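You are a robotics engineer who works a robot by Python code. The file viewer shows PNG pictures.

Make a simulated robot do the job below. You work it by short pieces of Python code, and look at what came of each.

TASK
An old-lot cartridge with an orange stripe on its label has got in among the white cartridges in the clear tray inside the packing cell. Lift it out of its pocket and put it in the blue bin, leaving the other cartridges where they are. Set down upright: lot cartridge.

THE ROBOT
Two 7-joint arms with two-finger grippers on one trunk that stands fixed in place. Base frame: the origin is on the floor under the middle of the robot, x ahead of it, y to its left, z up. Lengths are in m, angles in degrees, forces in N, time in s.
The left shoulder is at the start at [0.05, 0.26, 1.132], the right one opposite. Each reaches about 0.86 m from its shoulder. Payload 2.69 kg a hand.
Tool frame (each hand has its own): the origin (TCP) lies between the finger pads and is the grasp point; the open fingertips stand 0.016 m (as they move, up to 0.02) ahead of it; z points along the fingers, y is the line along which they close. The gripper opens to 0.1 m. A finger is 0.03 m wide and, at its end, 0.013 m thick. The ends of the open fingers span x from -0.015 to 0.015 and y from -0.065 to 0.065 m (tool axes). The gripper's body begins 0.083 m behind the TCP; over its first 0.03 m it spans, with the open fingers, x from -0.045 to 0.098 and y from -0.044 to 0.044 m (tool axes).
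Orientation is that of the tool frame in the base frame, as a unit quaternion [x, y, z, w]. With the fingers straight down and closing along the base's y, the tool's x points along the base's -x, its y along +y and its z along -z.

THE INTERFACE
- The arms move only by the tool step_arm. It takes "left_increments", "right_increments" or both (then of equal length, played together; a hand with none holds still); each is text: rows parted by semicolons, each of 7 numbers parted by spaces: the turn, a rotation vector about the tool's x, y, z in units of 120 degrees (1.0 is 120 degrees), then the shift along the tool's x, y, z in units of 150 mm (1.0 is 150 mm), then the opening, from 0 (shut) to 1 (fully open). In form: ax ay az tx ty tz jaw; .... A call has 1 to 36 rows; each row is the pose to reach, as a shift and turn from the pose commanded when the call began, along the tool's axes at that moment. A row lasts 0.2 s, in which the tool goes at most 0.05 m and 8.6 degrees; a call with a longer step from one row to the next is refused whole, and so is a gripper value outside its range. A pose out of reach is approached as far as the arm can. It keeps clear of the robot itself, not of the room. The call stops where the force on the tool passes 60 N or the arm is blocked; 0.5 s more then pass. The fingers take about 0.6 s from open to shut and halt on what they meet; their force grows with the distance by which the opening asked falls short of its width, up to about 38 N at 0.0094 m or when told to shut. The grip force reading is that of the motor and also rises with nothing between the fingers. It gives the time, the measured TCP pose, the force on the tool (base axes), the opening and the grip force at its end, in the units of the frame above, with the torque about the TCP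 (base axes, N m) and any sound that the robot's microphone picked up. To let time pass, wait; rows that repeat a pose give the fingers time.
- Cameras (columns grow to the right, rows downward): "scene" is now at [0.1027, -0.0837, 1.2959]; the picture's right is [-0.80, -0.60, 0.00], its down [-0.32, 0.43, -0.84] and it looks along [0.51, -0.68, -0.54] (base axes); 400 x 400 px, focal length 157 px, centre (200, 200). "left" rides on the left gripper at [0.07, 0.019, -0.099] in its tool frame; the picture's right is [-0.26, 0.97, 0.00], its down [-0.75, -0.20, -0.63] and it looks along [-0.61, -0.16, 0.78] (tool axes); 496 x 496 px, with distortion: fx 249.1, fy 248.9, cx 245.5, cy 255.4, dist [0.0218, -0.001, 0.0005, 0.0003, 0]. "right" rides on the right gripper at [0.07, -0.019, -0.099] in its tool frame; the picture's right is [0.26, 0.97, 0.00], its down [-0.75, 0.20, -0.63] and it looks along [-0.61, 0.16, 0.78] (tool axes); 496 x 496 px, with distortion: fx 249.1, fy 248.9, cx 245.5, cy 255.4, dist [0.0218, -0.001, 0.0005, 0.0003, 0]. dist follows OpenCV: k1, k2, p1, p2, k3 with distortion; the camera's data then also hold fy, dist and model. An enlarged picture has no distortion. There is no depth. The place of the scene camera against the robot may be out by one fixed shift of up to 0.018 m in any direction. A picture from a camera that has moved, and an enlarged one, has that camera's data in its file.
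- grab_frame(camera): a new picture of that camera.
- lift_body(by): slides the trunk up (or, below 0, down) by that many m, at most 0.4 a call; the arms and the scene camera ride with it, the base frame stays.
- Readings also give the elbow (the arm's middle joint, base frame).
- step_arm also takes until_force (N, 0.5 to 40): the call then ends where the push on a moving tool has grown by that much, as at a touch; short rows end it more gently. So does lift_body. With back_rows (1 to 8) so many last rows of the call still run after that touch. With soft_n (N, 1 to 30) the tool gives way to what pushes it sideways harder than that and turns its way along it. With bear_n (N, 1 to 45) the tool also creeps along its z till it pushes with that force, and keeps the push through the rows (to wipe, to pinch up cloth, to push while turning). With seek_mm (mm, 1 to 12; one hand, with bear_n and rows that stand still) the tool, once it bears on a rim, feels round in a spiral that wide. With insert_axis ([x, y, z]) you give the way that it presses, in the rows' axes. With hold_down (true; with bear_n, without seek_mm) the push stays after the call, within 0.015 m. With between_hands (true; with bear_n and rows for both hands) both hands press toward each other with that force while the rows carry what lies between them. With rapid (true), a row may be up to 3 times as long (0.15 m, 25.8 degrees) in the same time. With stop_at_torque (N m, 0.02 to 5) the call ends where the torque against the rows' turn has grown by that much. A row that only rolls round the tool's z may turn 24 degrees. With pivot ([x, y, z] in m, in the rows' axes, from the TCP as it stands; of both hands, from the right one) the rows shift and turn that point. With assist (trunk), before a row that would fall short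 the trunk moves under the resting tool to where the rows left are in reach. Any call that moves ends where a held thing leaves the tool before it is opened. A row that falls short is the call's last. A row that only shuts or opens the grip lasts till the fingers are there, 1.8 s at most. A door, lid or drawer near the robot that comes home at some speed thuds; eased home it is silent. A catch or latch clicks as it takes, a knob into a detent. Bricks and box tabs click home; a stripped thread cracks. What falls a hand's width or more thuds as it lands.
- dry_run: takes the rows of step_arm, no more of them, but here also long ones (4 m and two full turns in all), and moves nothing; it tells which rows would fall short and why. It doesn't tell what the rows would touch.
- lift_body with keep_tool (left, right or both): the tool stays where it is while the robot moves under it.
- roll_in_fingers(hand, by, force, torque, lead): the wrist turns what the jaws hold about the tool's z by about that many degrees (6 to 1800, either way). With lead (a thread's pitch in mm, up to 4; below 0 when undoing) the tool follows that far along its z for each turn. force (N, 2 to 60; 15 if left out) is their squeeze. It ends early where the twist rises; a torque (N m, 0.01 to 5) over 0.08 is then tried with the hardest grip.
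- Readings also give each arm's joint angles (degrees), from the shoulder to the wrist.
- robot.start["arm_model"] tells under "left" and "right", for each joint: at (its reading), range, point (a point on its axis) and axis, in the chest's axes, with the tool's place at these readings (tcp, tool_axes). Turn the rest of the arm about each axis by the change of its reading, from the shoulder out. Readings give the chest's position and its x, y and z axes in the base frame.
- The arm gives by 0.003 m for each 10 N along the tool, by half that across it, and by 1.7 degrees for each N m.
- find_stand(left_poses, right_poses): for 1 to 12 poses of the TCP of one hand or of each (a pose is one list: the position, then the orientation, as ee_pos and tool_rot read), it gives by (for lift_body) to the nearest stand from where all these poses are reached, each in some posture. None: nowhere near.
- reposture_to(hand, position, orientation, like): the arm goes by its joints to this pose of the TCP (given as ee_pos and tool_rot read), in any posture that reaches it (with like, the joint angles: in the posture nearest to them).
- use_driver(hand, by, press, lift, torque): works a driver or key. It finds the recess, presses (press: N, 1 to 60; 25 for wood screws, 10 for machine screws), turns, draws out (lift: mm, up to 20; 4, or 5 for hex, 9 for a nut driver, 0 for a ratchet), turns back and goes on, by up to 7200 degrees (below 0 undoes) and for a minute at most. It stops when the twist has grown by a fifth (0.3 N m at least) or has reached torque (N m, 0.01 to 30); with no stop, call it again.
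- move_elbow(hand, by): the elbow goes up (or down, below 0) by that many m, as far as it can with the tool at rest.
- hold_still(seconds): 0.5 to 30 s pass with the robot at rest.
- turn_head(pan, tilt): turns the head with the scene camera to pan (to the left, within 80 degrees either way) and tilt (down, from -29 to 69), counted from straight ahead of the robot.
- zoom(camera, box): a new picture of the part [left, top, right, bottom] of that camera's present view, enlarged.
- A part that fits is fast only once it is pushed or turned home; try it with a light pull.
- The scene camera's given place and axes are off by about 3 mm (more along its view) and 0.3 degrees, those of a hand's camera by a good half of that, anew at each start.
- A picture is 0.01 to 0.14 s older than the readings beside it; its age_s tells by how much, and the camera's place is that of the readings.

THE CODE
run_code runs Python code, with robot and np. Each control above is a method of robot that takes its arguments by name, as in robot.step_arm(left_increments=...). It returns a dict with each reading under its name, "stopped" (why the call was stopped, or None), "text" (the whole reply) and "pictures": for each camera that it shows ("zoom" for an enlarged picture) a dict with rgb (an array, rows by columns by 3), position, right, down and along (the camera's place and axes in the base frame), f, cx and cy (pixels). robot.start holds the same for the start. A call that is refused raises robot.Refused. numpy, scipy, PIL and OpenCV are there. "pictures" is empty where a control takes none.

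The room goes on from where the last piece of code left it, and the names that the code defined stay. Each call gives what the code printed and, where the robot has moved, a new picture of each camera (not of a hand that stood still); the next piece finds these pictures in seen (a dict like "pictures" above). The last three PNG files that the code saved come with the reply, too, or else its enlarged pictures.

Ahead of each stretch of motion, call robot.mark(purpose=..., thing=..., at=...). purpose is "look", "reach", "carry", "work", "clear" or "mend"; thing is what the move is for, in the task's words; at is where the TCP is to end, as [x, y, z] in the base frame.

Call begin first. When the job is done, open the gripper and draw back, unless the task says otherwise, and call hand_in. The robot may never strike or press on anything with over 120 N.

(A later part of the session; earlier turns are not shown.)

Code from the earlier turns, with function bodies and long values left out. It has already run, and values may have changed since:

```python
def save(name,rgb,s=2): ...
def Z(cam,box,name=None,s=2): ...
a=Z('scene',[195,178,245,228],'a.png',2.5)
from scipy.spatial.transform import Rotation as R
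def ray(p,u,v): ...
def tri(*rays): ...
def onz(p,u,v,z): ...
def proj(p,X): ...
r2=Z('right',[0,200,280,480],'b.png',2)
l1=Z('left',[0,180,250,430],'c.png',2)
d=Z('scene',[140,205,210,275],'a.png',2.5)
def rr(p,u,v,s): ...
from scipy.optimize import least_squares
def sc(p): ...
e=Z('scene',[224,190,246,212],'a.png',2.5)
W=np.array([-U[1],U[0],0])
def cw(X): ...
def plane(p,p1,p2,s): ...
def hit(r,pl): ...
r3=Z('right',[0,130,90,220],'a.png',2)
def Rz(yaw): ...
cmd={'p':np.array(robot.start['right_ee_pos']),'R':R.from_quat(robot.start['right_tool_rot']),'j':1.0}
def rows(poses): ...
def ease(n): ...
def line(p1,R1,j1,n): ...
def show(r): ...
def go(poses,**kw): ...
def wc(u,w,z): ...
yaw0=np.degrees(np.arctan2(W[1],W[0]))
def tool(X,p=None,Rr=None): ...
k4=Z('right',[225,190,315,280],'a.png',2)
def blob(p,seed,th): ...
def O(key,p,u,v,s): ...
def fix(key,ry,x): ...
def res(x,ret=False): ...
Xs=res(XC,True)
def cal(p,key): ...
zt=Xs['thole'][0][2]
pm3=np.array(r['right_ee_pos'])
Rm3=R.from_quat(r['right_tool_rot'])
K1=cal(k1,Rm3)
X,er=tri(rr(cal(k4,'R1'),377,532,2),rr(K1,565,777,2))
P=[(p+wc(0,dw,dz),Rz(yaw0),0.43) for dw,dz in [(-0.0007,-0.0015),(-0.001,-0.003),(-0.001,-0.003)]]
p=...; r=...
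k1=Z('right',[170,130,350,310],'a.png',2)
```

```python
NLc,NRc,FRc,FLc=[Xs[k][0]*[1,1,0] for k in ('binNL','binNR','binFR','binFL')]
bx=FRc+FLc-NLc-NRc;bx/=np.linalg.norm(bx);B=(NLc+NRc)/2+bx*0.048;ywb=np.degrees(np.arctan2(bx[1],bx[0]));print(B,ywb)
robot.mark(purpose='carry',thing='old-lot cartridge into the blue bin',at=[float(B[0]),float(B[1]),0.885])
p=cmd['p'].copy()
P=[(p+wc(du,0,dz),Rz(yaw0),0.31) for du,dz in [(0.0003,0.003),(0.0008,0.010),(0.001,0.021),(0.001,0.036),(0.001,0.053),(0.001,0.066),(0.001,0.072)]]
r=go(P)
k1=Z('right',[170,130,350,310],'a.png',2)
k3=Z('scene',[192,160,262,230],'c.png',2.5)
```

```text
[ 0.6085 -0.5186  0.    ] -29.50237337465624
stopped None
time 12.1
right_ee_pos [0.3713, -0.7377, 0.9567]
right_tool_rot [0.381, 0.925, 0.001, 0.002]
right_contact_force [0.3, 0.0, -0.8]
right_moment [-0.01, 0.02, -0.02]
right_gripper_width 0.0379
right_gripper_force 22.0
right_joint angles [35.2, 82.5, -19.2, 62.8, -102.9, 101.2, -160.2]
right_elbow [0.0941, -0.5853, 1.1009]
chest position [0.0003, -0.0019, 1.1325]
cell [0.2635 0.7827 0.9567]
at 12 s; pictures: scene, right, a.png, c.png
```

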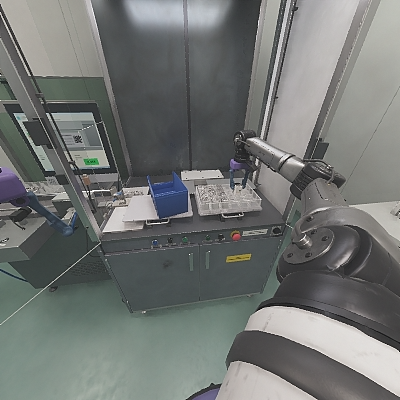

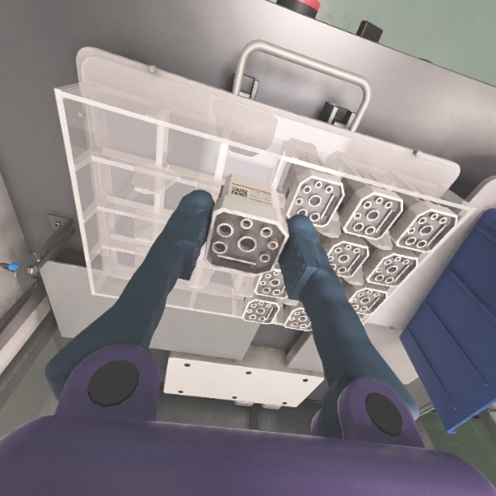

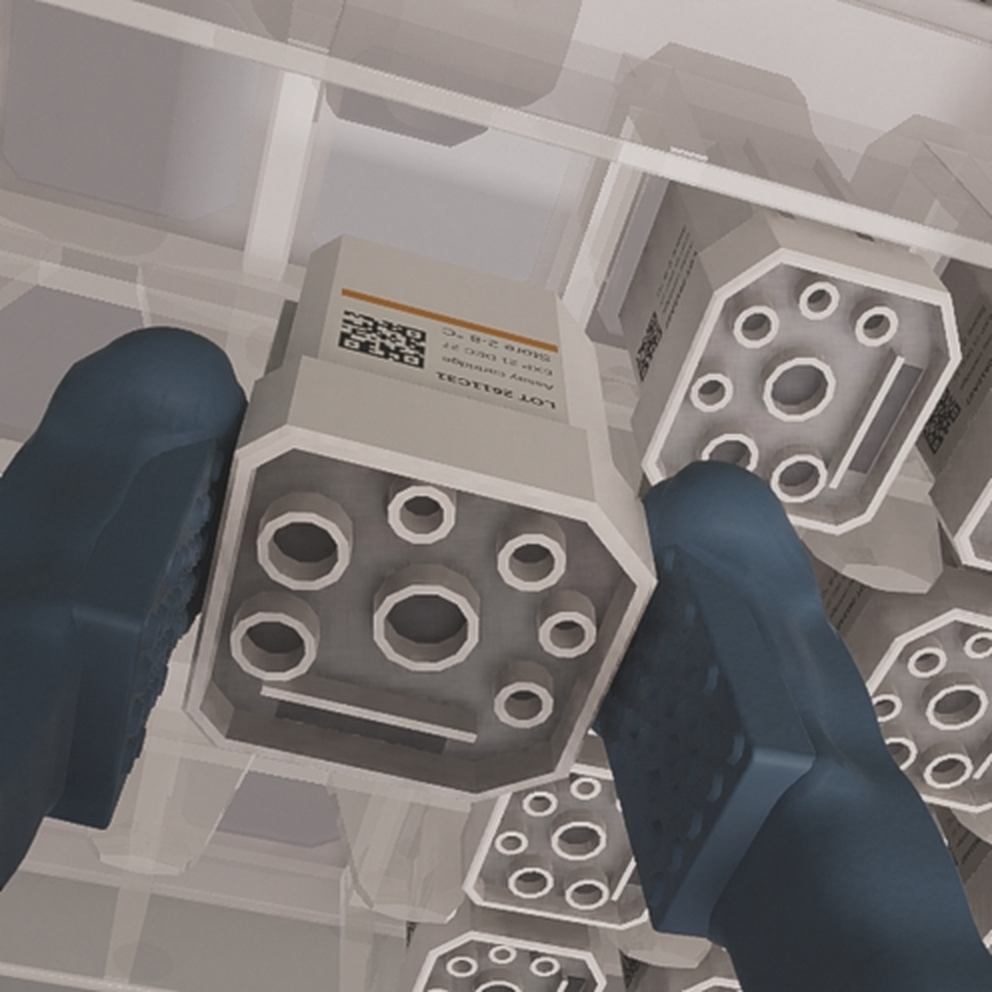

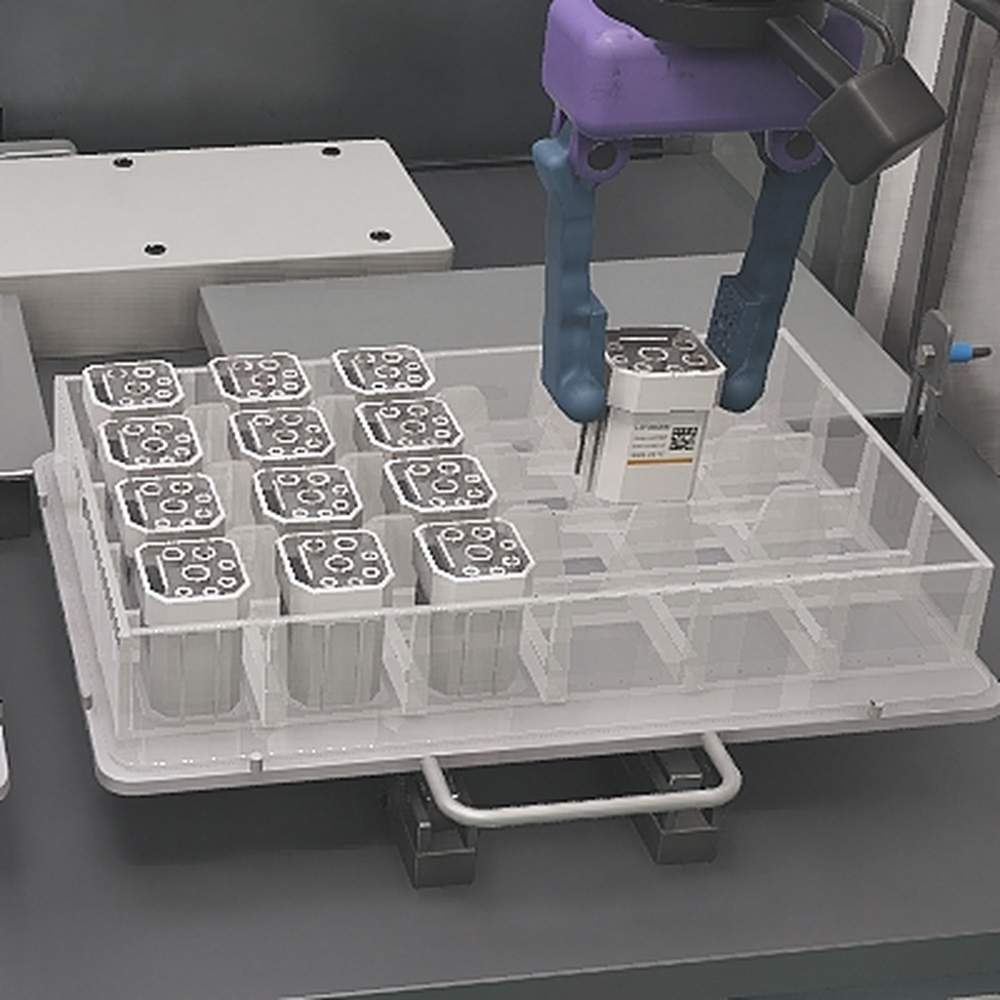

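```python
pm4=np.array(r['right_ee_pos']);Rm4=R.from_quat(r['right_tool_rot']);K1=cal(k1,Rm4)
Ec=cal(e,'S')
stripe=[hit(rr(Ec,*q,2.5),(W*0.7655,W)) for q in [(613,650),(439,665)]]
M=np.array([Xs[k][0] for k in ('thole','big1','big2','s1','s4')]+stripe);M=M-M[0]
px=[(427,627),(304,549),(272,645),(421,514),(523,704),(343,290),(557,349)]
def f(x): return np.concatenate([(proj(K1,pm4+x[:3]+R.from_rotvec(x[3:]).apply(m))*2-q) for m,q in zip(M,px)])
s_=least_squares(f,np.zeros(6),x_scale=1e-3);dn=Rm4.inv().apply(R.from_rotvec(s_.x[3:]).apply([0,0,-1]));print(dn,np.abs(s_.fun).max())
tilt=float(np.clip(np.degrees(np.arcsin(dn[1])),1.5,4));print(tilt)
RB=Rz(-34)*R.from_euler('x',tilt,degrees=True)
p=cmd['p'].copy();Bh=B+[0,0,1.032]
c1_=p+np.array([0.02,0.02,0.085]);c2_=Bh+(p-Bh)*[0.3,0.3,0]+[0,0,0.02]
rv=(cmd['R'].inv()*RB).as_rotvec()
P=[((1-s)**3*p+3*s*(1-s)**2*c1_+3*s*s*(1-s)*c2_+s**3*Bh,cmd['R']*R.from_rotvec(rv*s),0.31) for s in ease(14)]
for q in P: print(cw(q[0]))
t=robot.dry_run(right_increments=rows(P))['text'];print(t)
if 'every row' in t: r=go(P)
```

```text
[-0.0148  0.0289  0.9995] 1.4157706411572235
1.6573541216609189
[0.261  0.7821 0.9595]
[0.2561 0.7822 0.9693]
[0.2457 0.7825 0.9829]
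[0.2277 0.7833 0.998 ]
[0.2013 0.7844 1.0124]
[0.167  0.7861 1.0245]
[0.1272 0.788  1.0333]
[0.085  0.7902 1.0385]
[0.0442 0.7922 1.0405]
[0.008  0.794  1.0399]
[-0.0211  0.7955  1.0377]
[-0.0421  0.7965  1.035 ]
[-0.0548  0.7971  1.0329]
[-0.059   0.7973  1.032 ]
every row is in reach
stopped stopped in row 14 (right hand): the held thing left the tool; the commanded pose is now the measured one
time 15.4
right_ee_pos [0.6061, -0.522, 1.0314]
right_tool_rot [0.293, 0.956, -0.012, -0.004]
right_contact_force [0.9, 0.1, 0.4]
right_moment [0.0, -0.02, 0.0]
right_gripper_width 0.0308
right_gripper_force 0.1
right_joint angles [91.9, 42.5, -65.6, 39.8, -110.8, 108.1, -151.6]
right_elbow [0.3052, -0.4692, 1.1505]
chest position [0.0003, -0.0019, 1.1326]
cell [-0.055   0.798   1.0314]
heard: thud
at 15 s; pictures: scene, right
```

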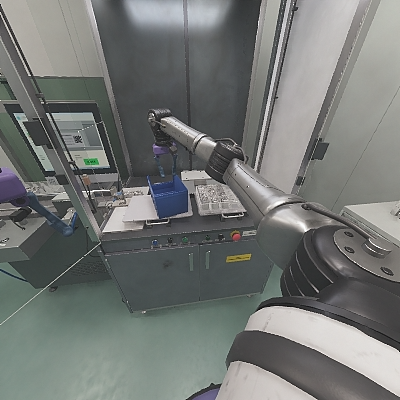

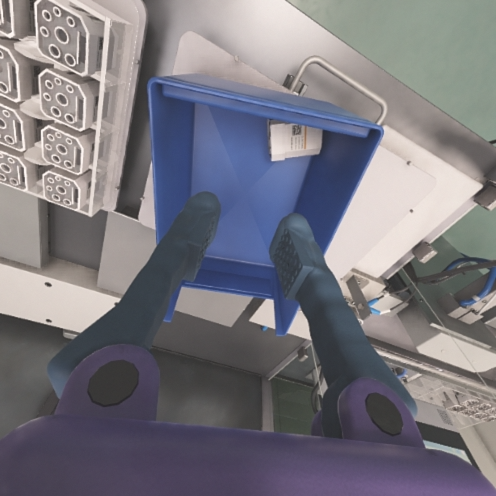

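```python
print(r['text'])
cmd['R']=R.from_quat(r['right_tool_rot'])
pm5=np.array(r['right_ee_pos']);Rm5=R.from_quat(r['right_tool_rot']);r5=r
q1=Z('right',[250,95,340,185],'a.png',2)
q2=Z('right',[125,60,405,340],'b.png',2)
q3=Z('scene',[125,130,215,220],'c.png',2.5)
```

```text
time: 15.4
left_ee_pos: [0.4404, -0.0606, 1.0973]
left_tool_rot: [0.0, 1.0, 0.0, 0.0]
left_contact_force: [0.9, -0.2, 0.1]
left_moment: [-0.03, 0.0, 0.03]
left_gripper_width: 0.1003
left_gripper_force: 0.1
left_joint angles: [112.0, 0.9, -87.9, 77.0, -68.9, 97.1, -102.2]
left_elbow: [0.3554, 0.2462, 1.2554]
right_ee_pos: [0.6061, -0.522, 1.0314]
right_tool_rot: [0.293, 0.956, -0.012, -0.004]
right_contact_force: [0.9, 0.1, 0.4]
right_moment: [0.0, -0.02, 0.0]
right_gripper_width: 0.0308
right_gripper_force: 0.1
right_joint angles: [91.9, 42.5, -65.6, 39.8, -110.8, 108.1, -151.6]
right_elbow: [0.3052, -0.4692, 1.1505]
right joints allow a turn about the tool's z of: [320.0, -20.0]
trunk travel left (down, up): [-0.19, 0.133]
chest position: [0.0003, -0.0019, 1.1326]
chest axes: [[1.0, 0.0001, 0.0001], [-0.0001, 1.0, 0.0], [-0.0001, 0.0, 1.0]]
head pan, tilt: [-53.2, 32.4]
heard: thud
stopped in row 14 (right hand): the held thing left the tool; the commanded pose is now the measured one
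at 16 s; pictures: a.png, b.png, c.png
```

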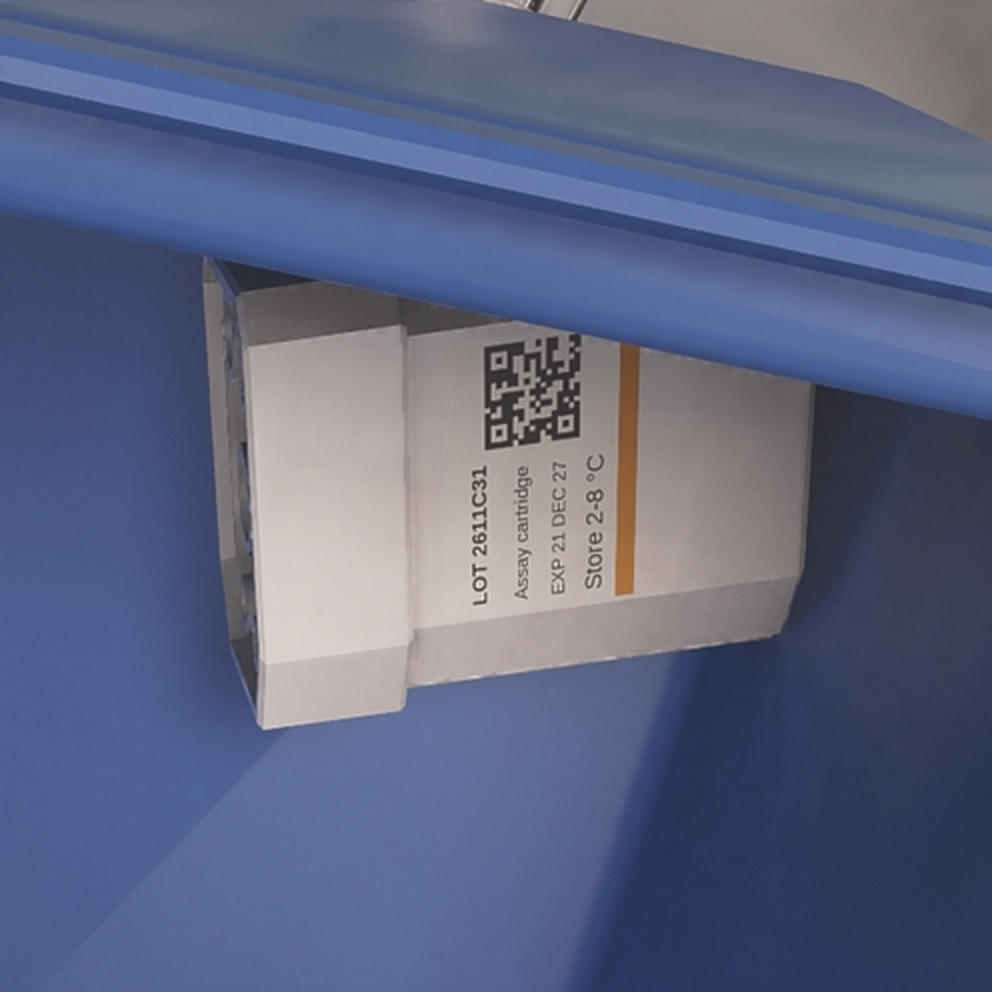

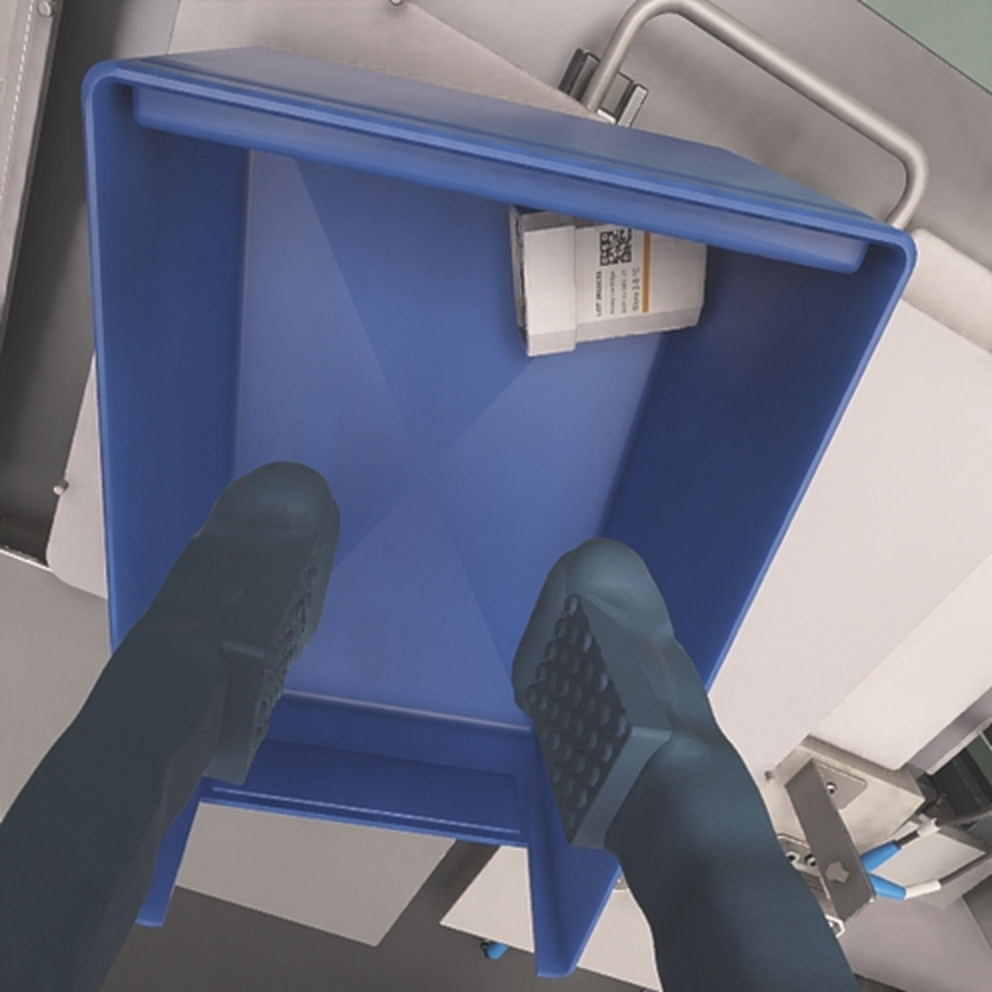

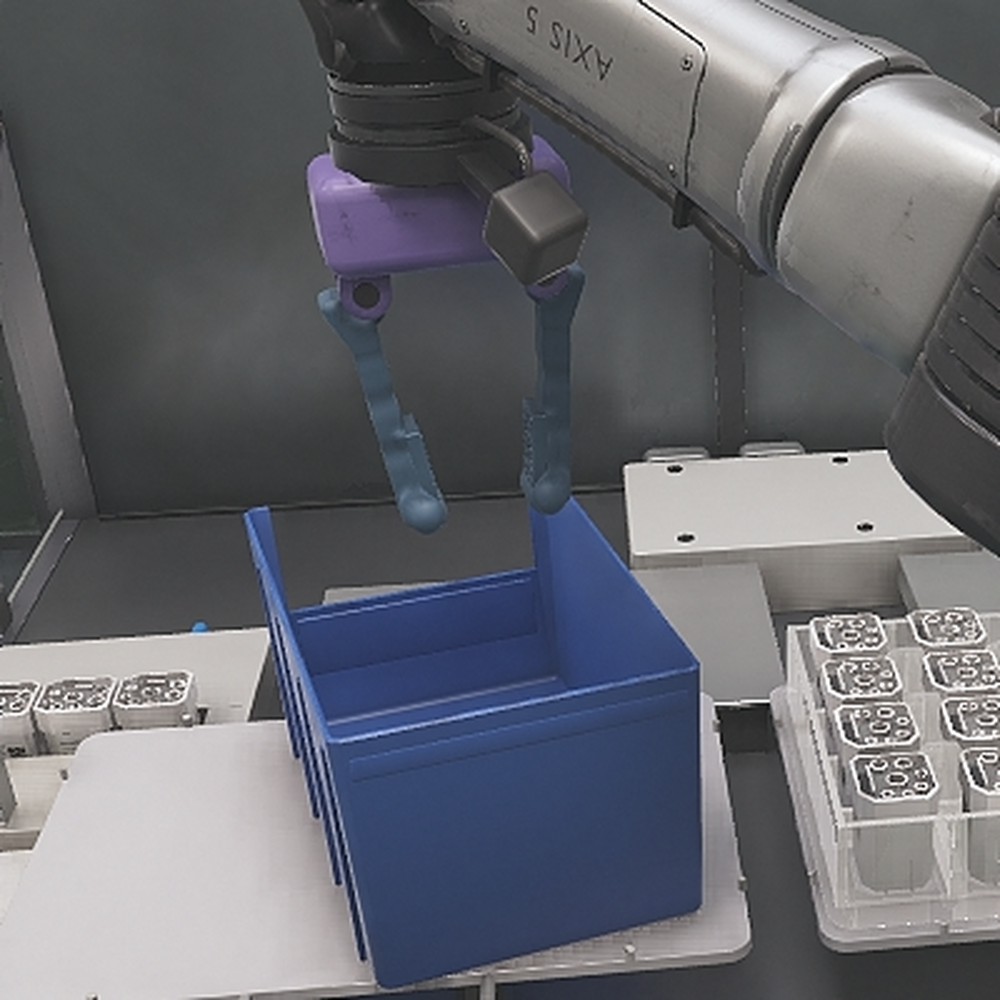

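```python
Q1=cal(q1,Rm5);Q2=cal(q2,Rm5);Q3=cal(q3,'S')
by=np.array([-bx[1],bx[0],0]);O_=(NLc+NRc)/2
def bf(X): return np.array([(X-O_)@bx,(X-O_)@by,X[2]])
def fb(a_,b_,z): return O_+bx*a_+by*b_+np.array([0,0,z])
for n,qa,qb in [('NL',(910,237),(329,741)),('NR',(90,68),(697,665)),('FR',(137,923),(566,492)),('FL',(572,975),(245,513))]:
    X,er=tri(rr(Q2,*qa,2),rr(Q3,*qb,2.5));print(n,bf(X),er)
for n,q,z in [('ledgeR',(138,125),0.945),('ledgeL',(852,273),0.945),('ledgeR',(138,125),0.935),('ledgeL',(852,273),0.935),('rim out',(500,138),0.953),('rim in',(500,152),0.953),('Lrim',(815,480),0.953),
  ('floorR',(248,160),0.833),('floorR',(235,470),0.833),('floorL',(664,340),0.833),('floorL',(604,535),0.833),('floorF',(290,695),0.833),('floorF',(525,728),0.833)]:
    print(n,bf(onz(Q2,q[0]/2,q[1]/2,z)))
for z in (0.865,0.869):
  for n,q in dict(topFR=(247,347),topFL=(261,664),colR=(404,324),colL=(411,642),stripeL=(623,595),botL=(801,574)).items():
    X=onz(Q1,q[0]/2,q[1]/2,z);print(n,bf(X),X)
for n,q,z in [('topLF',(261,728),0.863),('colLF',(405,709),0.863),('bodyLF',(408,687),0.862),('botLF',(779,634),0.861),('topRF',(240,292),0.865),('topRB',(204,257),0.837)]:
    print(n,bf(onz(Q1,q[0]/2,q[1]/2,z)))
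g1=Z('scene',[145,125,190,170],'a.png',2.5)
g2=Z('left',[100,330,260,490],'b.png',2)
```

```text
NL [-0.0043  0.073   0.9538] [0.0015, 0.0015]
NR [-0.0038 -0.0731  0.9553] [0.0011, 0.0011]
FR [ 0.2868 -0.0917  0.9133] [0.007, 0.007]
FL [0.2269 0.074  0.9541] [0.0009, 0.0009]
ledgeR [ 0.0045 -0.0694  0.945 ]
ledgeL [0.0041 0.068  0.945 ]
ledgeR [ 0.0061 -0.0723  0.935 ]
ledgeL [0.0057 0.0724 0.935 ]
rim out [-0.0063 -0.0049  0.953 ]
rim in [-0.0043 -0.0044  0.953 ]
Lrim [0.0428 0.076  0.953 ]
floorR [ 0.0253 -0.0695  0.833 ]
floorR [ 0.1245 -0.069   0.833 ]
floorL [0.0518 0.0675 0.833 ]
floorL [0.1241 0.0696 0.833 ]
floorF [ 0.2257 -0.0407  0.833 ]
floorF [0.2233 0.064  0.833 ]
topFR [0.0235 0.0116 0.865 ] [ 0.5929 -0.4965  0.865 ]
topFL [0.0496 0.0195 0.865 ] [ 0.6194 -0.5025  0.865 ]
colR [0.0192 0.0246 0.865 ] [ 0.5956 -0.483   0.865 ]
colL [0.045  0.0327 0.865 ] [ 0.622  -0.4887  0.865 ]
stripeL [0.0373 0.0507 0.865 ] [ 0.6242 -0.4692  0.865 ]
botL [0.0325 0.0661 0.865 ] [ 0.6276 -0.4535  0.865 ]
topFR [0.0228 0.0112 0.869 ] [ 0.592  -0.4965  0.869 ]
topFL [0.0484 0.0189 0.869 ] [ 0.6182 -0.5024  0.869 ]
colR [0.0185 0.024  0.869 ] [ 0.5947 -0.4832  0.869 ]
colL [0.044 0.032 0.869] [ 0.6207 -0.4888  0.869 ]
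stripeL [0.0364 0.0497 0.869 ] [ 0.6229 -0.4696  0.869 ]
botL [0.0317 0.0649 0.869 ] [ 0.6262 -0.4541  0.869 ]
topLF [0.0559 0.0212 0.863 ]
colLF [0.0516 0.0342 0.863 ]
bodyLF [0.0498 0.0341 0.862 ]
botLF [0.0389 0.0672 0.861 ]
topRF [0.0194 0.0099 0.865 ]
topRB [0.0218 0.0085 0.837 ]
at 16 s; pictures: a.png, b.png
```

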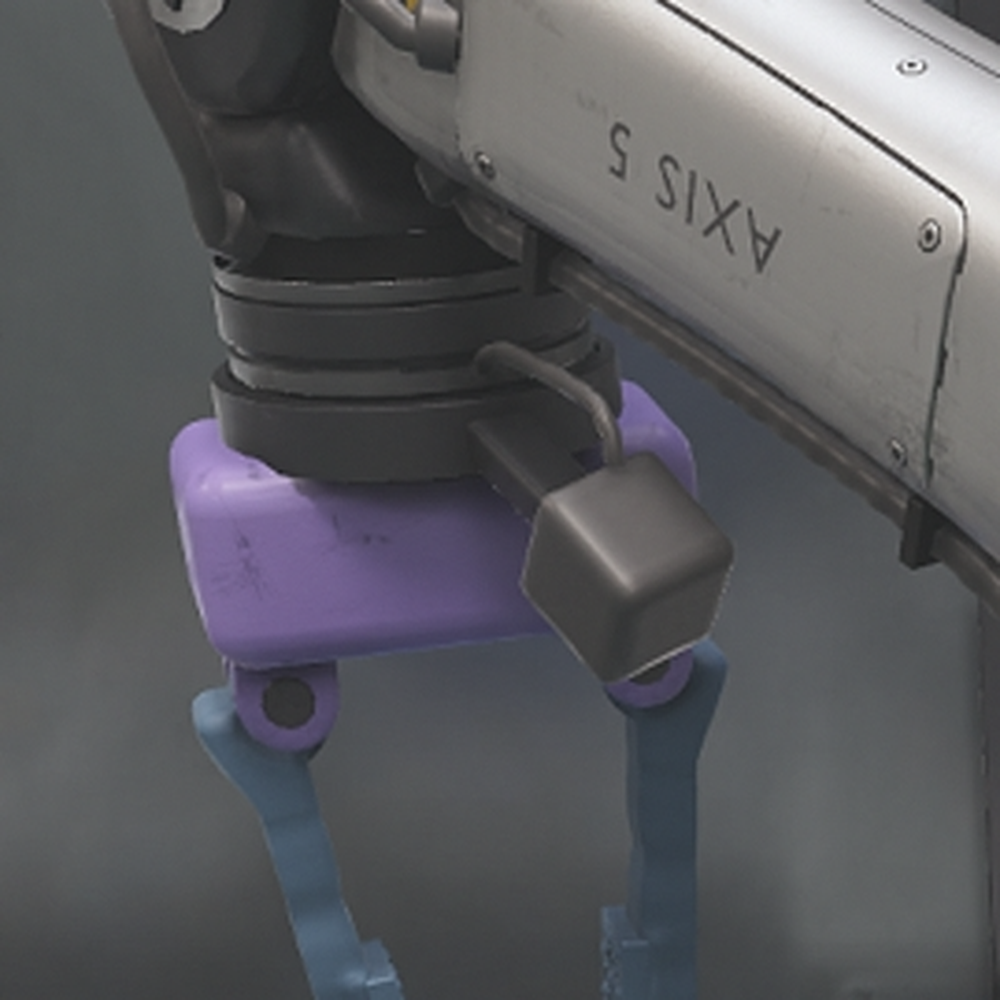

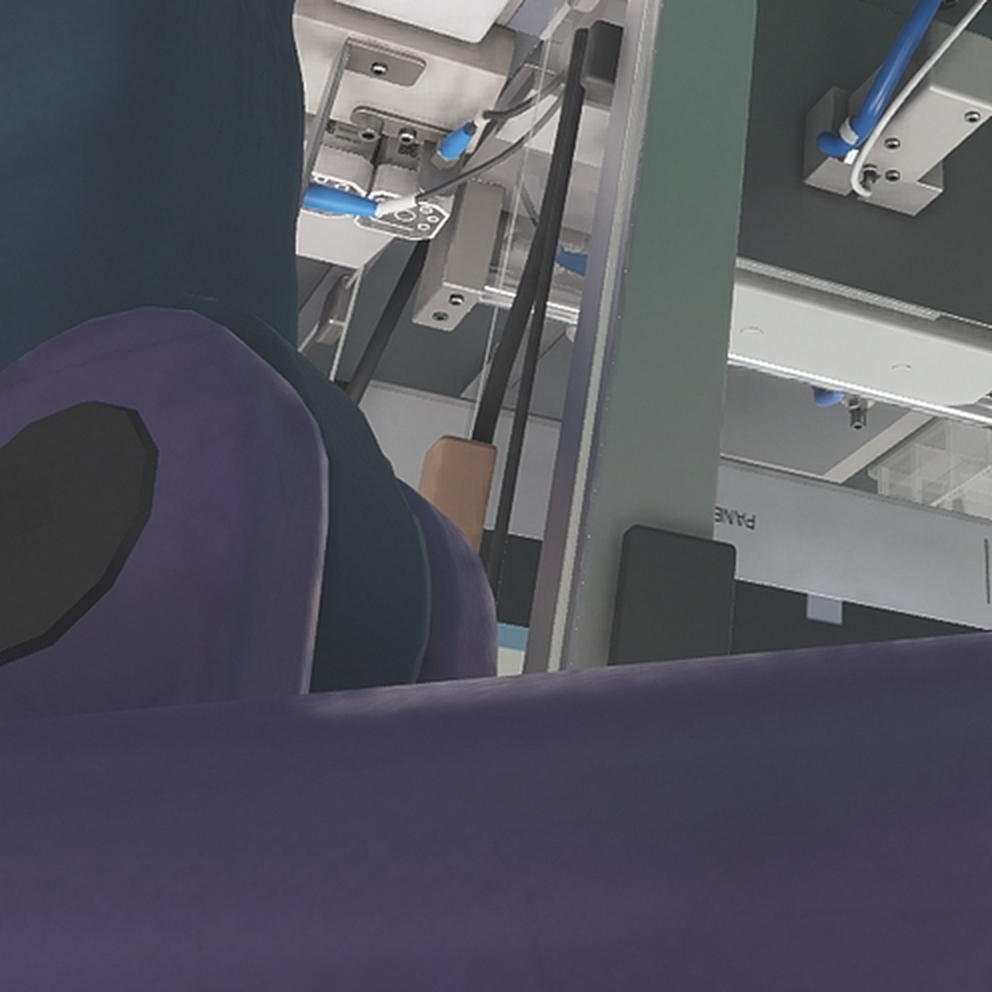

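```python
def boxpts(lo,hi,st=0.004):
    g=np.meshgrid(*[np.linspace(l,h,max(2,int((h-l)/st)+1)) for l,h in zip(lo,hi)]);return np.stack([x.ravel() for x in g],1)
cr=np.array([[0.26,0.97,0],[-0.75,0.2,-0.63],[-0.61,0.16,0.78]])
cam=np.array([0.071,-0.019,-0.099])+boxpts([-.015,-.015,-.028],[.015,.015,0.001])@cr
body=boxpts([-.021,-.044,-.113],[.021,.044,-.083])
ring=boxpts([-.046,-.037,-.24],[.037,.037,-.110],0.006)
brk=boxpts([.03,-.024,-.128],[.075,-.004,-.112])
def handpts(op):
    prof=[(-0.08,0.030,0.046,.011),(-0.072,0.029,0.048,.011),(-0.064,0.027,0.045,.011),(-0.056,0.026,0.040,.011),(-0.025,0.025,0.038,.011),(-0.021,0.023,0.038,.011),(0.005,0.0214,0.036,.012),(0.012,0.0205,0.036,.016),(0.017,0.023,0.034,.014),(0.020,0.028,0.029,.009)]
    prof=np.array(prof);pts=[]
    for z in np.arange(-0.08,0.0201,0.002):
        yi,yo,xw=[np.interp(z,prof[:,0],prof[:,i]) for i in (1,2,3)]
        pts+=[[x,y,z] for x in (-xw,0,xw) for y in (yi,yo)]
    pv=np.array([0,0.032,-0.076]);ang=np.arcsin((op-0.0428)/2/0.08)
    f1=R.from_rotvec([-ang,0,0]).apply(np.array(pts)-pv)+pv
    return dict(fL=f1,fR=f1*[1,-1,1],cam=cam,body=body,ring=ring,brk=brk)
BINB=dict(near=([-.0065,-.076,.83],[-.003,.076,.955]),ledge=([-.003,-.07,.93],[.006,.07,.95]),left=([-.0065,.071,.83],[.23,.076,.955]),right=([-.0065,-.076,.83],[.23,-.071,.955]))
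def clear(p,Rr,op):
    best=[]
    for n,pts in handpts(op).items():
        X=p+Rr.apply(pts);Y=np.stack([(X-O_)@bx,(X-O_)@by,X[:,2]],1)
        for m,(lo,hi) in BINB.items():
            best.append((round(float(np.linalg.norm(np.maximum(0,np.maximum(np.array(lo)-Y,Y-np.array(hi))),axis=1).min()),4),n,m))
    return sorted(best)[:2]
print(handpts(0.031)['fL'][-3])
def Rb(phi): return Rz(ywb-phi)
def dragpose(Pa,Pb,phi,z): 
    return fb(Pa,Pb,z)+Rb(phi).apply([0,0.0215,0]),Rb(phi),0.31
DR=[dragpose(0.0365+(0.054-0.0365)*min(1,s*1.25),0.0215-0.031*s,55-55*s,0.889) for s in np.linspace(0,1,6)]
for q in DR: print(bf(q[0]),clear(q[0],q[1],0.031))
print(robot.dry_run(right_increments=rows([(DR[0][0]+[0,0,0.08],DR[0][1],.31)]+DR))['text'])
for phi in (0,17,30):
  for z in (0.86,0.865): print(phi,z,clear(fb(0.05,-0.006,z),Rb(phi),0.055))
# bench edge
Dd=cal(d,'S');pl=plane(Dd,(0,458),(1000,361),2.5)
R3=cal(r3,'R0');Lc=cal(l1,'L')
for p_,q in [(R3,(845,0)),(R3,(992,160)),(Lc,(0,60)),(Lc,(460,272))]: print('edge',cw(hit(rr(p_,*q,2),pl)))
pl=plane(Lc,(0,60),(460,272),2);print('edge',cw(hit(rr(cal(r2,'R0'),700,230,2),pl)))
X,er=tri(rr(R3,615,212,2),rr(cal(a,'S'),523,883,2.5));print('rail foot',cw(X),er)
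```

```text
[0.     0.0219 0.0195]
[0.0541 0.0338 0.889 ] [(0.0021, 'fL', 'left'), (0.0061, 'fR', 'ledge')]
[0.0558 0.0308 0.889 ] [(0.0002, 'fL', 'left'), (0.0114, 'fR', 'ledge')]
[0.057  0.0271 0.889 ] [(0.0002, 'fL', 'left'), (0.017, 'body', 'left')]
[0.0577 0.0228 0.889 ] [(0.0018, 'fL', 'left'), (0.017, 'body', 'left')]
[0.0581 0.0178 0.889 ] [(0.0059, 'fL', 'left'), (0.018, 'body', 'left')]
[0.054 0.012 0.889] [(0.0123, 'fL', 'left'), (0.0227, 'body', 'left')]
every row is in reach
0 0.86 [(0.0089, 'cam', 'near'), (0.015, 'cam', 'ledge')]
0 0.865 [(0.0127, 'cam', 'near'), (0.0167, 'fR', 'right')]
17 0.86 [(0.0111, 'body', 'ledge'), (0.0125, 'cam', 'near')]
17 0.865 [(0.0111, 'body', 'ledge'), (0.0156, 'fR', 'right')]
30 0.86 [(0.0038, 'body', 'ledge'), (0.0089, 'cam', 'near')]
30 0.865 [(0.0038, 'body', 'ledge'), (0.0103, 'fR', 'ledge')]
edge [0.1818 0.6807 0.7776]
edge [0.1593 0.6804 0.778 ]
edge [0.0479 0.6797 0.7797]
edge [-0.1005  1.0166  0.4558]
edge [-0.086   0.6664  0.8063]
rail foot [0.1803 0.7263 0.7816] [0.0005, 0.0005]
at 16 s; pictures: scene
```

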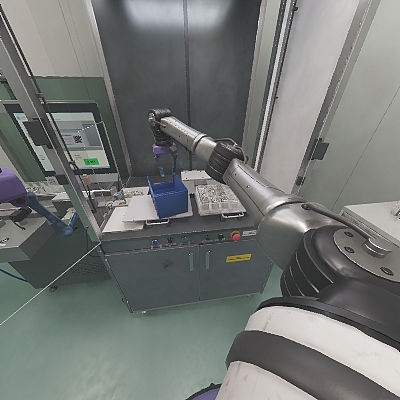

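```python
def drag(s,z=0.889): return dragpose(0.0355+(0.054-0.0355)*s,0.0215-0.031*(1-(1-s)**1.6),60-57*s,z)
DR=[drag(s) for s in np.linspace(0,1,6)]
for q in DR: print(bf(q[0]),clear(q[0],q[1],0.031))
Gp=fb(0.05,-0.006,0.862)
def Rh(yaw,pitch): return Rz(yaw)*R.from_euler('y',-pitch,degrees=True)
print(cw(Rh(yaw0,90).apply([0,0,1])),cw(Rh(yaw0,90).apply([1,0,0])))
for uu in (0.06,0.1):
    T=wc(uu,0.707,0.82)
    seq=[(DR[0][0]+[0,0,0.08],DR[0][1],.31)]+DR+[(Gp,Rb(15),.5),(Gp+[0,0,0.15],Rb(15),.3),(wc(0.03,0.70,1.0),Rh(yaw0,30),.3),(T+[0,0,0.08],Rh(yaw0,88),.3),(T,Rh(yaw0,88),.3),(T+wc(0,-0.04,0.03),Rh(yaw0,70),.6),(T+wc(0,-0.0,0.06),Rh(yaw0,0),.6),(T,Rh(yaw0,0),.6)]
    print(T,robot.dry_run(right_increments=rows(seq))['text'])
```

```text
[0.0541 0.0322 0.889 ] [(0.0049, 'fR', 'ledge'), (0.0064, 'fL', 'left')]
[0.0553 0.0264 0.889 ] [(0.0061, 'fL', 'left'), (0.0092, 'fR', 'ledge')]
[0.0559 0.0213 0.889 ] [(0.0065, 'fL', 'left'), (0.0145, 'fR', 'ledge')]
[0.056 0.017 0.889] [(0.0077, 'fL', 'left'), (0.0178, 'body', 'left')]
[0.0556 0.0137 0.889 ] [(0.0097, 'fL', 'left'), (0.0195, 'body', 'left')]
[0.0551 0.012  0.889 ] [(0.0119, 'fL', 'left'), (0.022, 'body', 'left')]
[ 0.  1. -0.] [ 0. -0. -1.]
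[ 0.4606 -0.5398  0.82  ] right hand would fall short: row 11, 12, 13, 14 (row 11: joint 5 at its end (1 is at the shoulder); short by 0.047 m and 27.0 degrees; another posture of the arm reaches the last pose; with assist the robot looks for a place from which the rows are in reach)
[ 0.4324 -0.5682  0.82  ] right hand would fall short: row 11, 12, 13, 14 (row 11: joint 5 at its end (1 is at the shoulder); short by 0.056 m and 27.0 degrees; another posture of the arm reaches the last pose; with assist the robot looks for a place from which the rows are in reach)
at 16 s; pictures: scene
```

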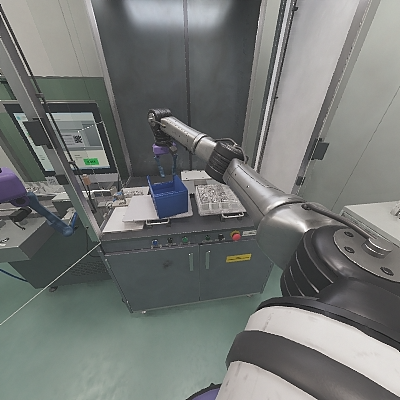

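```python
def dr(seq): return robot.dry_run(right_increments=rows(seq))['text'][:170]
for uu in (0.09,):
  for dy in (-45,-30,-15,15,30,45):
    T=wc(uu,0.707,0.82);y_=yaw0+dy
    seq=[(Gp,Rb(15),.5),(Gp+[0,0,0.15],Rb(15),.3),(wc(0.03,0.72,1.0),Rh(y_*0.5+yaw0*.5,30),.3),(T+[0,0,0.08],Rh(y_,88),.3),(T,Rh(y_,88),.3)]
    print('down',uu,dy,dr(seq))
FLIP=R.from_euler('z',180,degrees=True)
for uu in (0.09,):
  for dy in (-30,-15,0,15,30):
    T=wc(uu,0.707,0.82);y_=yaw0+dy
    seq=[(Gp+[0,0,0.15],Rb(100),.5),(Gp+[0,0,0.15],Rb(195),.5),(Gp,Rb(195),.5),(Gp+[0,0,0.15],Rb(195),.3),(wc(0.03,0.72,1.0),Rh(y_*0.5+yaw0*.5,30)*FLIP,.3),(T+[0,0,0.08],Rh(y_,88)*FLIP,.3),(T,Rh(y_,88)*FLIP,.3),(T+wc(0,-0.03,0.04),Rh(y_,60)*FLIP,.6),(T+wc(0,-0.0,0.06),Rh(y_,0)*FLIP,.6),(T,Rh(y_,0)*FLIP,.6)]
    print('up',uu,dy,dr(seq))
```

```text
down 0.09 -45 right hand would fall short: row 4 (row 4: joint 3, 6 at its end (1 is at the shoulder); short by 0.004 m and 2.0 degrees; another posture of the arm reaches the last pos
down 0.09 -30 every row is in reach
down 0.09 -15 right hand would fall short: row 4, 5 (row 4: joint 3, 5 at its end (1 is at the shoulder); short by 0.039 m and 20.0 degrees; another posture of the arm reaches the last
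down 0.09 15 right hand would fall short: row 4, 5 (row 4: joint 5 at its end (1 is at the shoulder); short by 0.055 m and 27.0 degrees; another posture of the arm reaches the last po
down 0.09 30 right hand would fall short: row 4, 5 (row 4: joint 3, 5 at its end (1 is at the shoulder); short by 0.042 m and 21.0 degrees; another posture of the arm reaches the last
down 0.09 45 right hand would fall short: row 4, 5 (row 4: joint 3, 5 at its end (1 is at the shoulder); short by 0.01 m and 5.0 degrees; another posture of the arm reaches the last p
up 0.09 -30 right hand would fall short: row 2, 3, 4, 5, 6, 7, 8, 9, 10 (row 2: joint 7 at its end (1 is at the shoulder); short by 0.001 m and 147.0 degrees; another posture of the 
up 0.09 -15 right hand would fall short: row 2, 3, 4, 5, 6, 7, 8, 9, 10 (row 2: joint 7 at its end (1 is at the shoulder); short by 0.001 m and 147.0 degrees; another posture of the 
up 0.09 0 right hand would fall short: row 2, 3, 4, 5, 6, 7, 8, 9, 10 (row 2: joint 7 at its end (1 is at the shoulder); short by 0.001 m and 147.0 degrees; another posture of the 
up 0.09 15 right hand would fall short: row 2, 3, 4, 5, 6, 8, 9, 10 (row 2: joint 7 at its end (1 is at the shoulder); short by 0.001 m and 147.0 degrees; another posture of the arm
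up 0.09 30 right hand would fall short: row 2, 3, 4, 5, 6, 7, 8 (row 2: joint 7 at its end (1 is at the shoulder); short by 0.001 m and 147.0 degrees; another posture of the arm rea
at 16 s; pictures: scene
```

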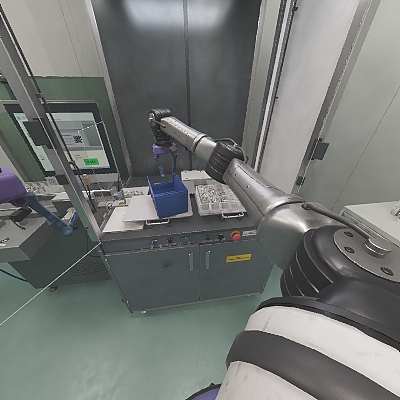

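```python
def rows(poses):
    out=[];prev=np.zeros(3)
    for p,Rr,j in poses:
        rv=(cmd['R'].inv()*Rr).as_rotvec(degrees=True);n=np.linalg.norm(rv)
        if n>1e-6:
            alt=rv*(n-360)/n
            if np.linalg.norm(alt-prev)<np.linalg.norm(rv-prev): rv=alt
        prev=rv
        t=cmd['R'].inv().apply(np.array(p)-cmd['p'])/0.15
        out.append(' '.join(f'{x:.5f}' for x in [*(rv/120),*t,j]))
    return '; '.join(out)
for uu in (0.09,):
  for dy in (-30,-15,0,15,30):
    T=wc(uu,0.707,0.82);y_=yaw0+dy
    seq=[(Gp+[0,0,0.15],Rb(100),.5),(Gp+[0,0,0.15],Rb(195),.5),(Gp,Rb(195),.5),(Gp+[0,0,0.15],Rb(195),.3),(wc(0.0,0.73,1.02),Rh(y_*0.5+yaw0*.5,20)*FLIP,.3),(wc(0.06,0.70,0.98),Rh(y_,45)*FLIP,.3),(wc(0.09,0.70,0.93),Rh(y_,70)*FLIP,.3),(T+[0,0,0.06],Rh(y_,88)*FLIP,.3),(T,Rh(y_,88)*FLIP,.3),(T+wc(0,-0.03,0.04),Rh(y_,60)*FLIP,.6),(T+wc(0,-0.02,0.06),Rh(y_,30)*FLIP,.6),(T+wc(0,-0.0,0.06),Rh(y_,0)*FLIP,.6),(T,Rh(y_,0)*FLIP,.6),(T+[0,0,0.2],Rh(y_,0)*FLIP,.6),(Gp+[0,0,0.16],Rb(185),.5),(Gp,Rb(185),.5)]
    print('up',uu,dy,dr(seq))
for s in np.linspace(0,1,6):
    q=drag(s);print(clear(q[0],q[1]*FLIP,0.031))
for phi in (0,10,17,25):
  for z in (0.86,): print(phi,z,clear(fb(0.05,-0.006,z),Rb(phi+180),0.055))
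```

```text
up 0.09 -30 every row is in reach
up 0.09 -15 right hand would fall short: row 7, 8, 9, 10 (row 7: joint 3, 5 at its end (1 is at the shoulder); short by 0.006 m and 2.0 degrees; another posture of the arm reaches th
up 0.09 0 right hand would fall short: row 7, 8, 9, 10, 11, 16 (row 7: joint 5 at its end (1 is at the shoulder); short by 0.02 m and 12.0 degrees; another posture of the arm reach
up 0.09 15 right hand would fall short: row 7, 8, 9, 10, 11 (row 7: joint 5 at its end (1 is at the shoulder); short by 0.023 m and 13.0 degrees; another posture of the arm reaches 
up 0.09 30 every row is in reach
[(0.0049, 'fL', 'ledge'), (0.0064, 'fR', 'left')]
[(0.0061, 'fR', 'left'), (0.0092, 'fL', 'ledge')]
[(0.0065, 'fR', 'left'), (0.0145, 'fL', 'ledge')]
[(0.0077, 'fR', 'left'), (0.0178, 'body', 'left')]
[(0.0097, 'fR', 'left'), (0.0195, 'body', 'left')]
[(0.0119, 'fR', 'left'), (0.022, 'body', 'left')]
0 0.86 [(0.0166, 'ring', 'near'), (0.0167, 'fL', 'right')]
10 0.86 [(0.0151, 'ring', 'near'), (0.0156, 'fL', 'right')]
17 0.86 [(0.0111, 'body', 'ledge'), (0.015, 'ring', 'near')]
25 0.86 [(0.0064, 'body', 'ledge'), (0.0136, 'fL', 'ledge')]
at 16 s; pictures: scene
```

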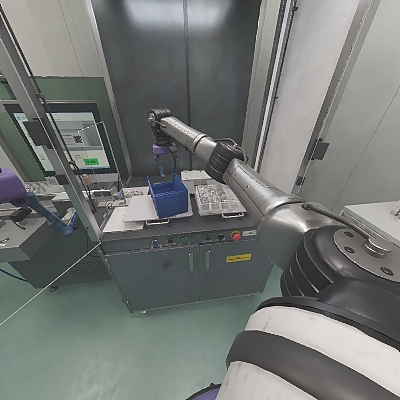

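```python
AM=robot.start['arm_model']['right'];CH=np.array([0.0003,-0.0019,1.1325])
def fk(q):
    Rr=R.identity();t=np.zeros(3);pts=[]
    for i in range(7):
        p_=np.array(AM['point'][i]);ax=np.array(AM['axis'][i]);Ri=R.from_rotvec(ax/np.linalg.norm(ax)*np.radians(q[i]-AM['at'][i]))
        pts.append(Rr.apply(p_)+t+CH)
        t=t+Rr.apply(p_-Ri.apply(p_));Rr=Rr*Ri
    return Rr.apply(AM['tcp'])+t+CH,Rr*R.from_matrix(np.array(AM['tool_axes']).T),pts
print(fk(r5['right_joint angles'])[0],pm5)
def ik(p,Rr,q0,q3):
    def f(q):
        a_,b_,_=fk(q);return np.r_[(a_-p)*100,(b_*Rr.inv()).as_rotvec()*20,(q[2]-q3)*0.1]
    s=least_squares(f,q0);return s.x,s.cost
T=wc(0.09,0.707,0.82)
for dy in (-30,):
  for q3 in (-100,-60,-20,20,60,100,140):
    q,c_=ik(T,Rh(yaw0+dy,88),np.array([30,60,q3,90,-150,50,-90.]),q3);print(dy,q.round(0),round(c_,4),fk(q)[2][3])
for uu in (0.06,0.11):
  for dy in (-24,-30,-36):
    T=wc(uu,0.707,0.82);y_=yaw0+dy
    seq=[(Gp,Rb(15),.5),(Gp+[0,0,0.15],Rb(15),.3),(wc(0.0,0.73,1.02),Rh(y_*0.5+yaw0*.5,20),.3),(wc(uu-0.03,0.70,0.98),Rh(y_,45),.3),(wc(uu,0.70,0.93),Rh(y_,70),.3),(T+[0,0,0.05],Rh(y_,88),.3),(T,Rh(y_,88),.3),(T+wc(0,-0.03,0.04),Rh(y_,60),.6),(T+wc(0,-0.02,0.06),Rh(y_,30),.6),(T+wc(0,-0.0,0.06),Rh(y_,0),.6),(T,Rh(y_,0),.6),(T+[0,0,0.2],Rh(y_,0),.6),(Gp+[0,0,0.16],Rb(5),.5),(Gp,Rb(5),.5)]
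    print('down',uu,dy,dr(seq))
```

```text
[ 0.6065 -0.5233  1.0329] [ 0.6061 -0.522   1.0314]
-30 [  55.   59. -100.   96. -184.  114.  -48.] 0.0 [ 0.2001 -0.5359  1.024 ]
-30 [  26.   57.  -60.   96. -205.  110.  -65.] 0.0 [ 0.1442 -0.5278  0.9599]
-30 [   3.   38.  -20.   96. -231.   94.  -85.] 0.0 [ 0.082  -0.4586  0.8687]
-30 [   3.   -3.   20.   96. -266.   55. -101.] 0.0 [ 0.0851 -0.2535  0.8038]
-30 [  26.  -29.   60.   96. -134.  -21. -262.] 0.0 [ 0.1873 -0.115   0.8699]
-30 [ 41.  52. 100. 278. -15. 105. -56.] 0.0 [ 0.1695 -0.5355  0.9903]
-30 [  83.  -19.  140.   96.   90.  -50. -168.] 0.0 [ 0.3614 -0.1646  1.0774]
down 0.06 -24 every row is in reach
down 0.06 -30 every row is in reach
down 0.06 -36 every row is in reach
down 0.11 -24 right hand would fall short: row 6, 7, 8 (row 6: joint 3, 5 at its end (1 is at the shoulder); short by 0.04 m and 12.0 degrees; another posture of the arm reaches the la
down 0.11 -30 every row is in reach
down 0.11 -36 every row is in reach
at 16 s; pictures: scene
```

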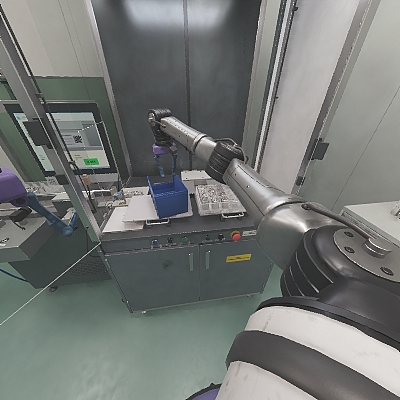

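```python
D0=drag(0,0.899)
p=cmd['p'].copy();rv=(cmd['R'].inv()*D0[1]).as_rotvec()
n=11;P=[]
for i,s in enumerate(ease(n)):
    sx=min(1,s*1.3)
    P.append((np.r_[p[:2]+(D0[0][:2]-p[:2])*sx,p[2]+(D0[0][2]-p[2])*s**1.3],cmd['R']*R.from_rotvec(rv*s),0.31))
cl=[clear(q[0],q[1],0.031)[0] for q in P];print(cl)
t=dr(P);print(t)
if 'every row' in t and min(c_[0] for c_ in cl)>0.003:
    robot.mark(purpose='mend',thing='fallen cartridge: slide it away from the bin wall',at=[float(x) for x in drag(1)[0]])
    r=go(P)
    k1=Z('right',[130,130,350,350],'a.png',2)
    q3=Z('scene',[135,160,205,230],'c.png',2.5)
```

```text
[(0.0684, 'fR', 'near'), (0.064, 'fR', 'near'), (0.0554, 'fR', 'ledge'), (0.0432, 'fR', 'ledge'), (0.0284, 'fL', 'left'), (0.0151, 'fL', 'left'), (0.0097, 'fL', 'left'), (0.0076, 'fL', 'left'), (0.0088, 'fL', 'left'), (0.0096, 'fL', 'left'), (0.0092, 'fL', 'left')]
every row is in reach
stopped None
time 18.0
right_ee_pos [0.6284, -0.4922, 0.8995]
right_tool_rot [0.705, 0.709, -0.002, -0.002]
right_contact_force [-1.3, 0.1, -0.1]
right_moment [0.01, 0.0, -0.04]
right_gripper_width 0.0308
right_gripper_force 0.0
right_joint angles [78.0, 39.4, -62.9, 39.2, -111.0, 95.2, -93.6]
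right_elbow [0.3103, -0.4588, 1.0841]
chest position [0.0003, -0.0019, 1.1326]
cell [-0.0918  0.7929  0.8995]
at 18 s; pictures: scene, right, a.png, c.png
```

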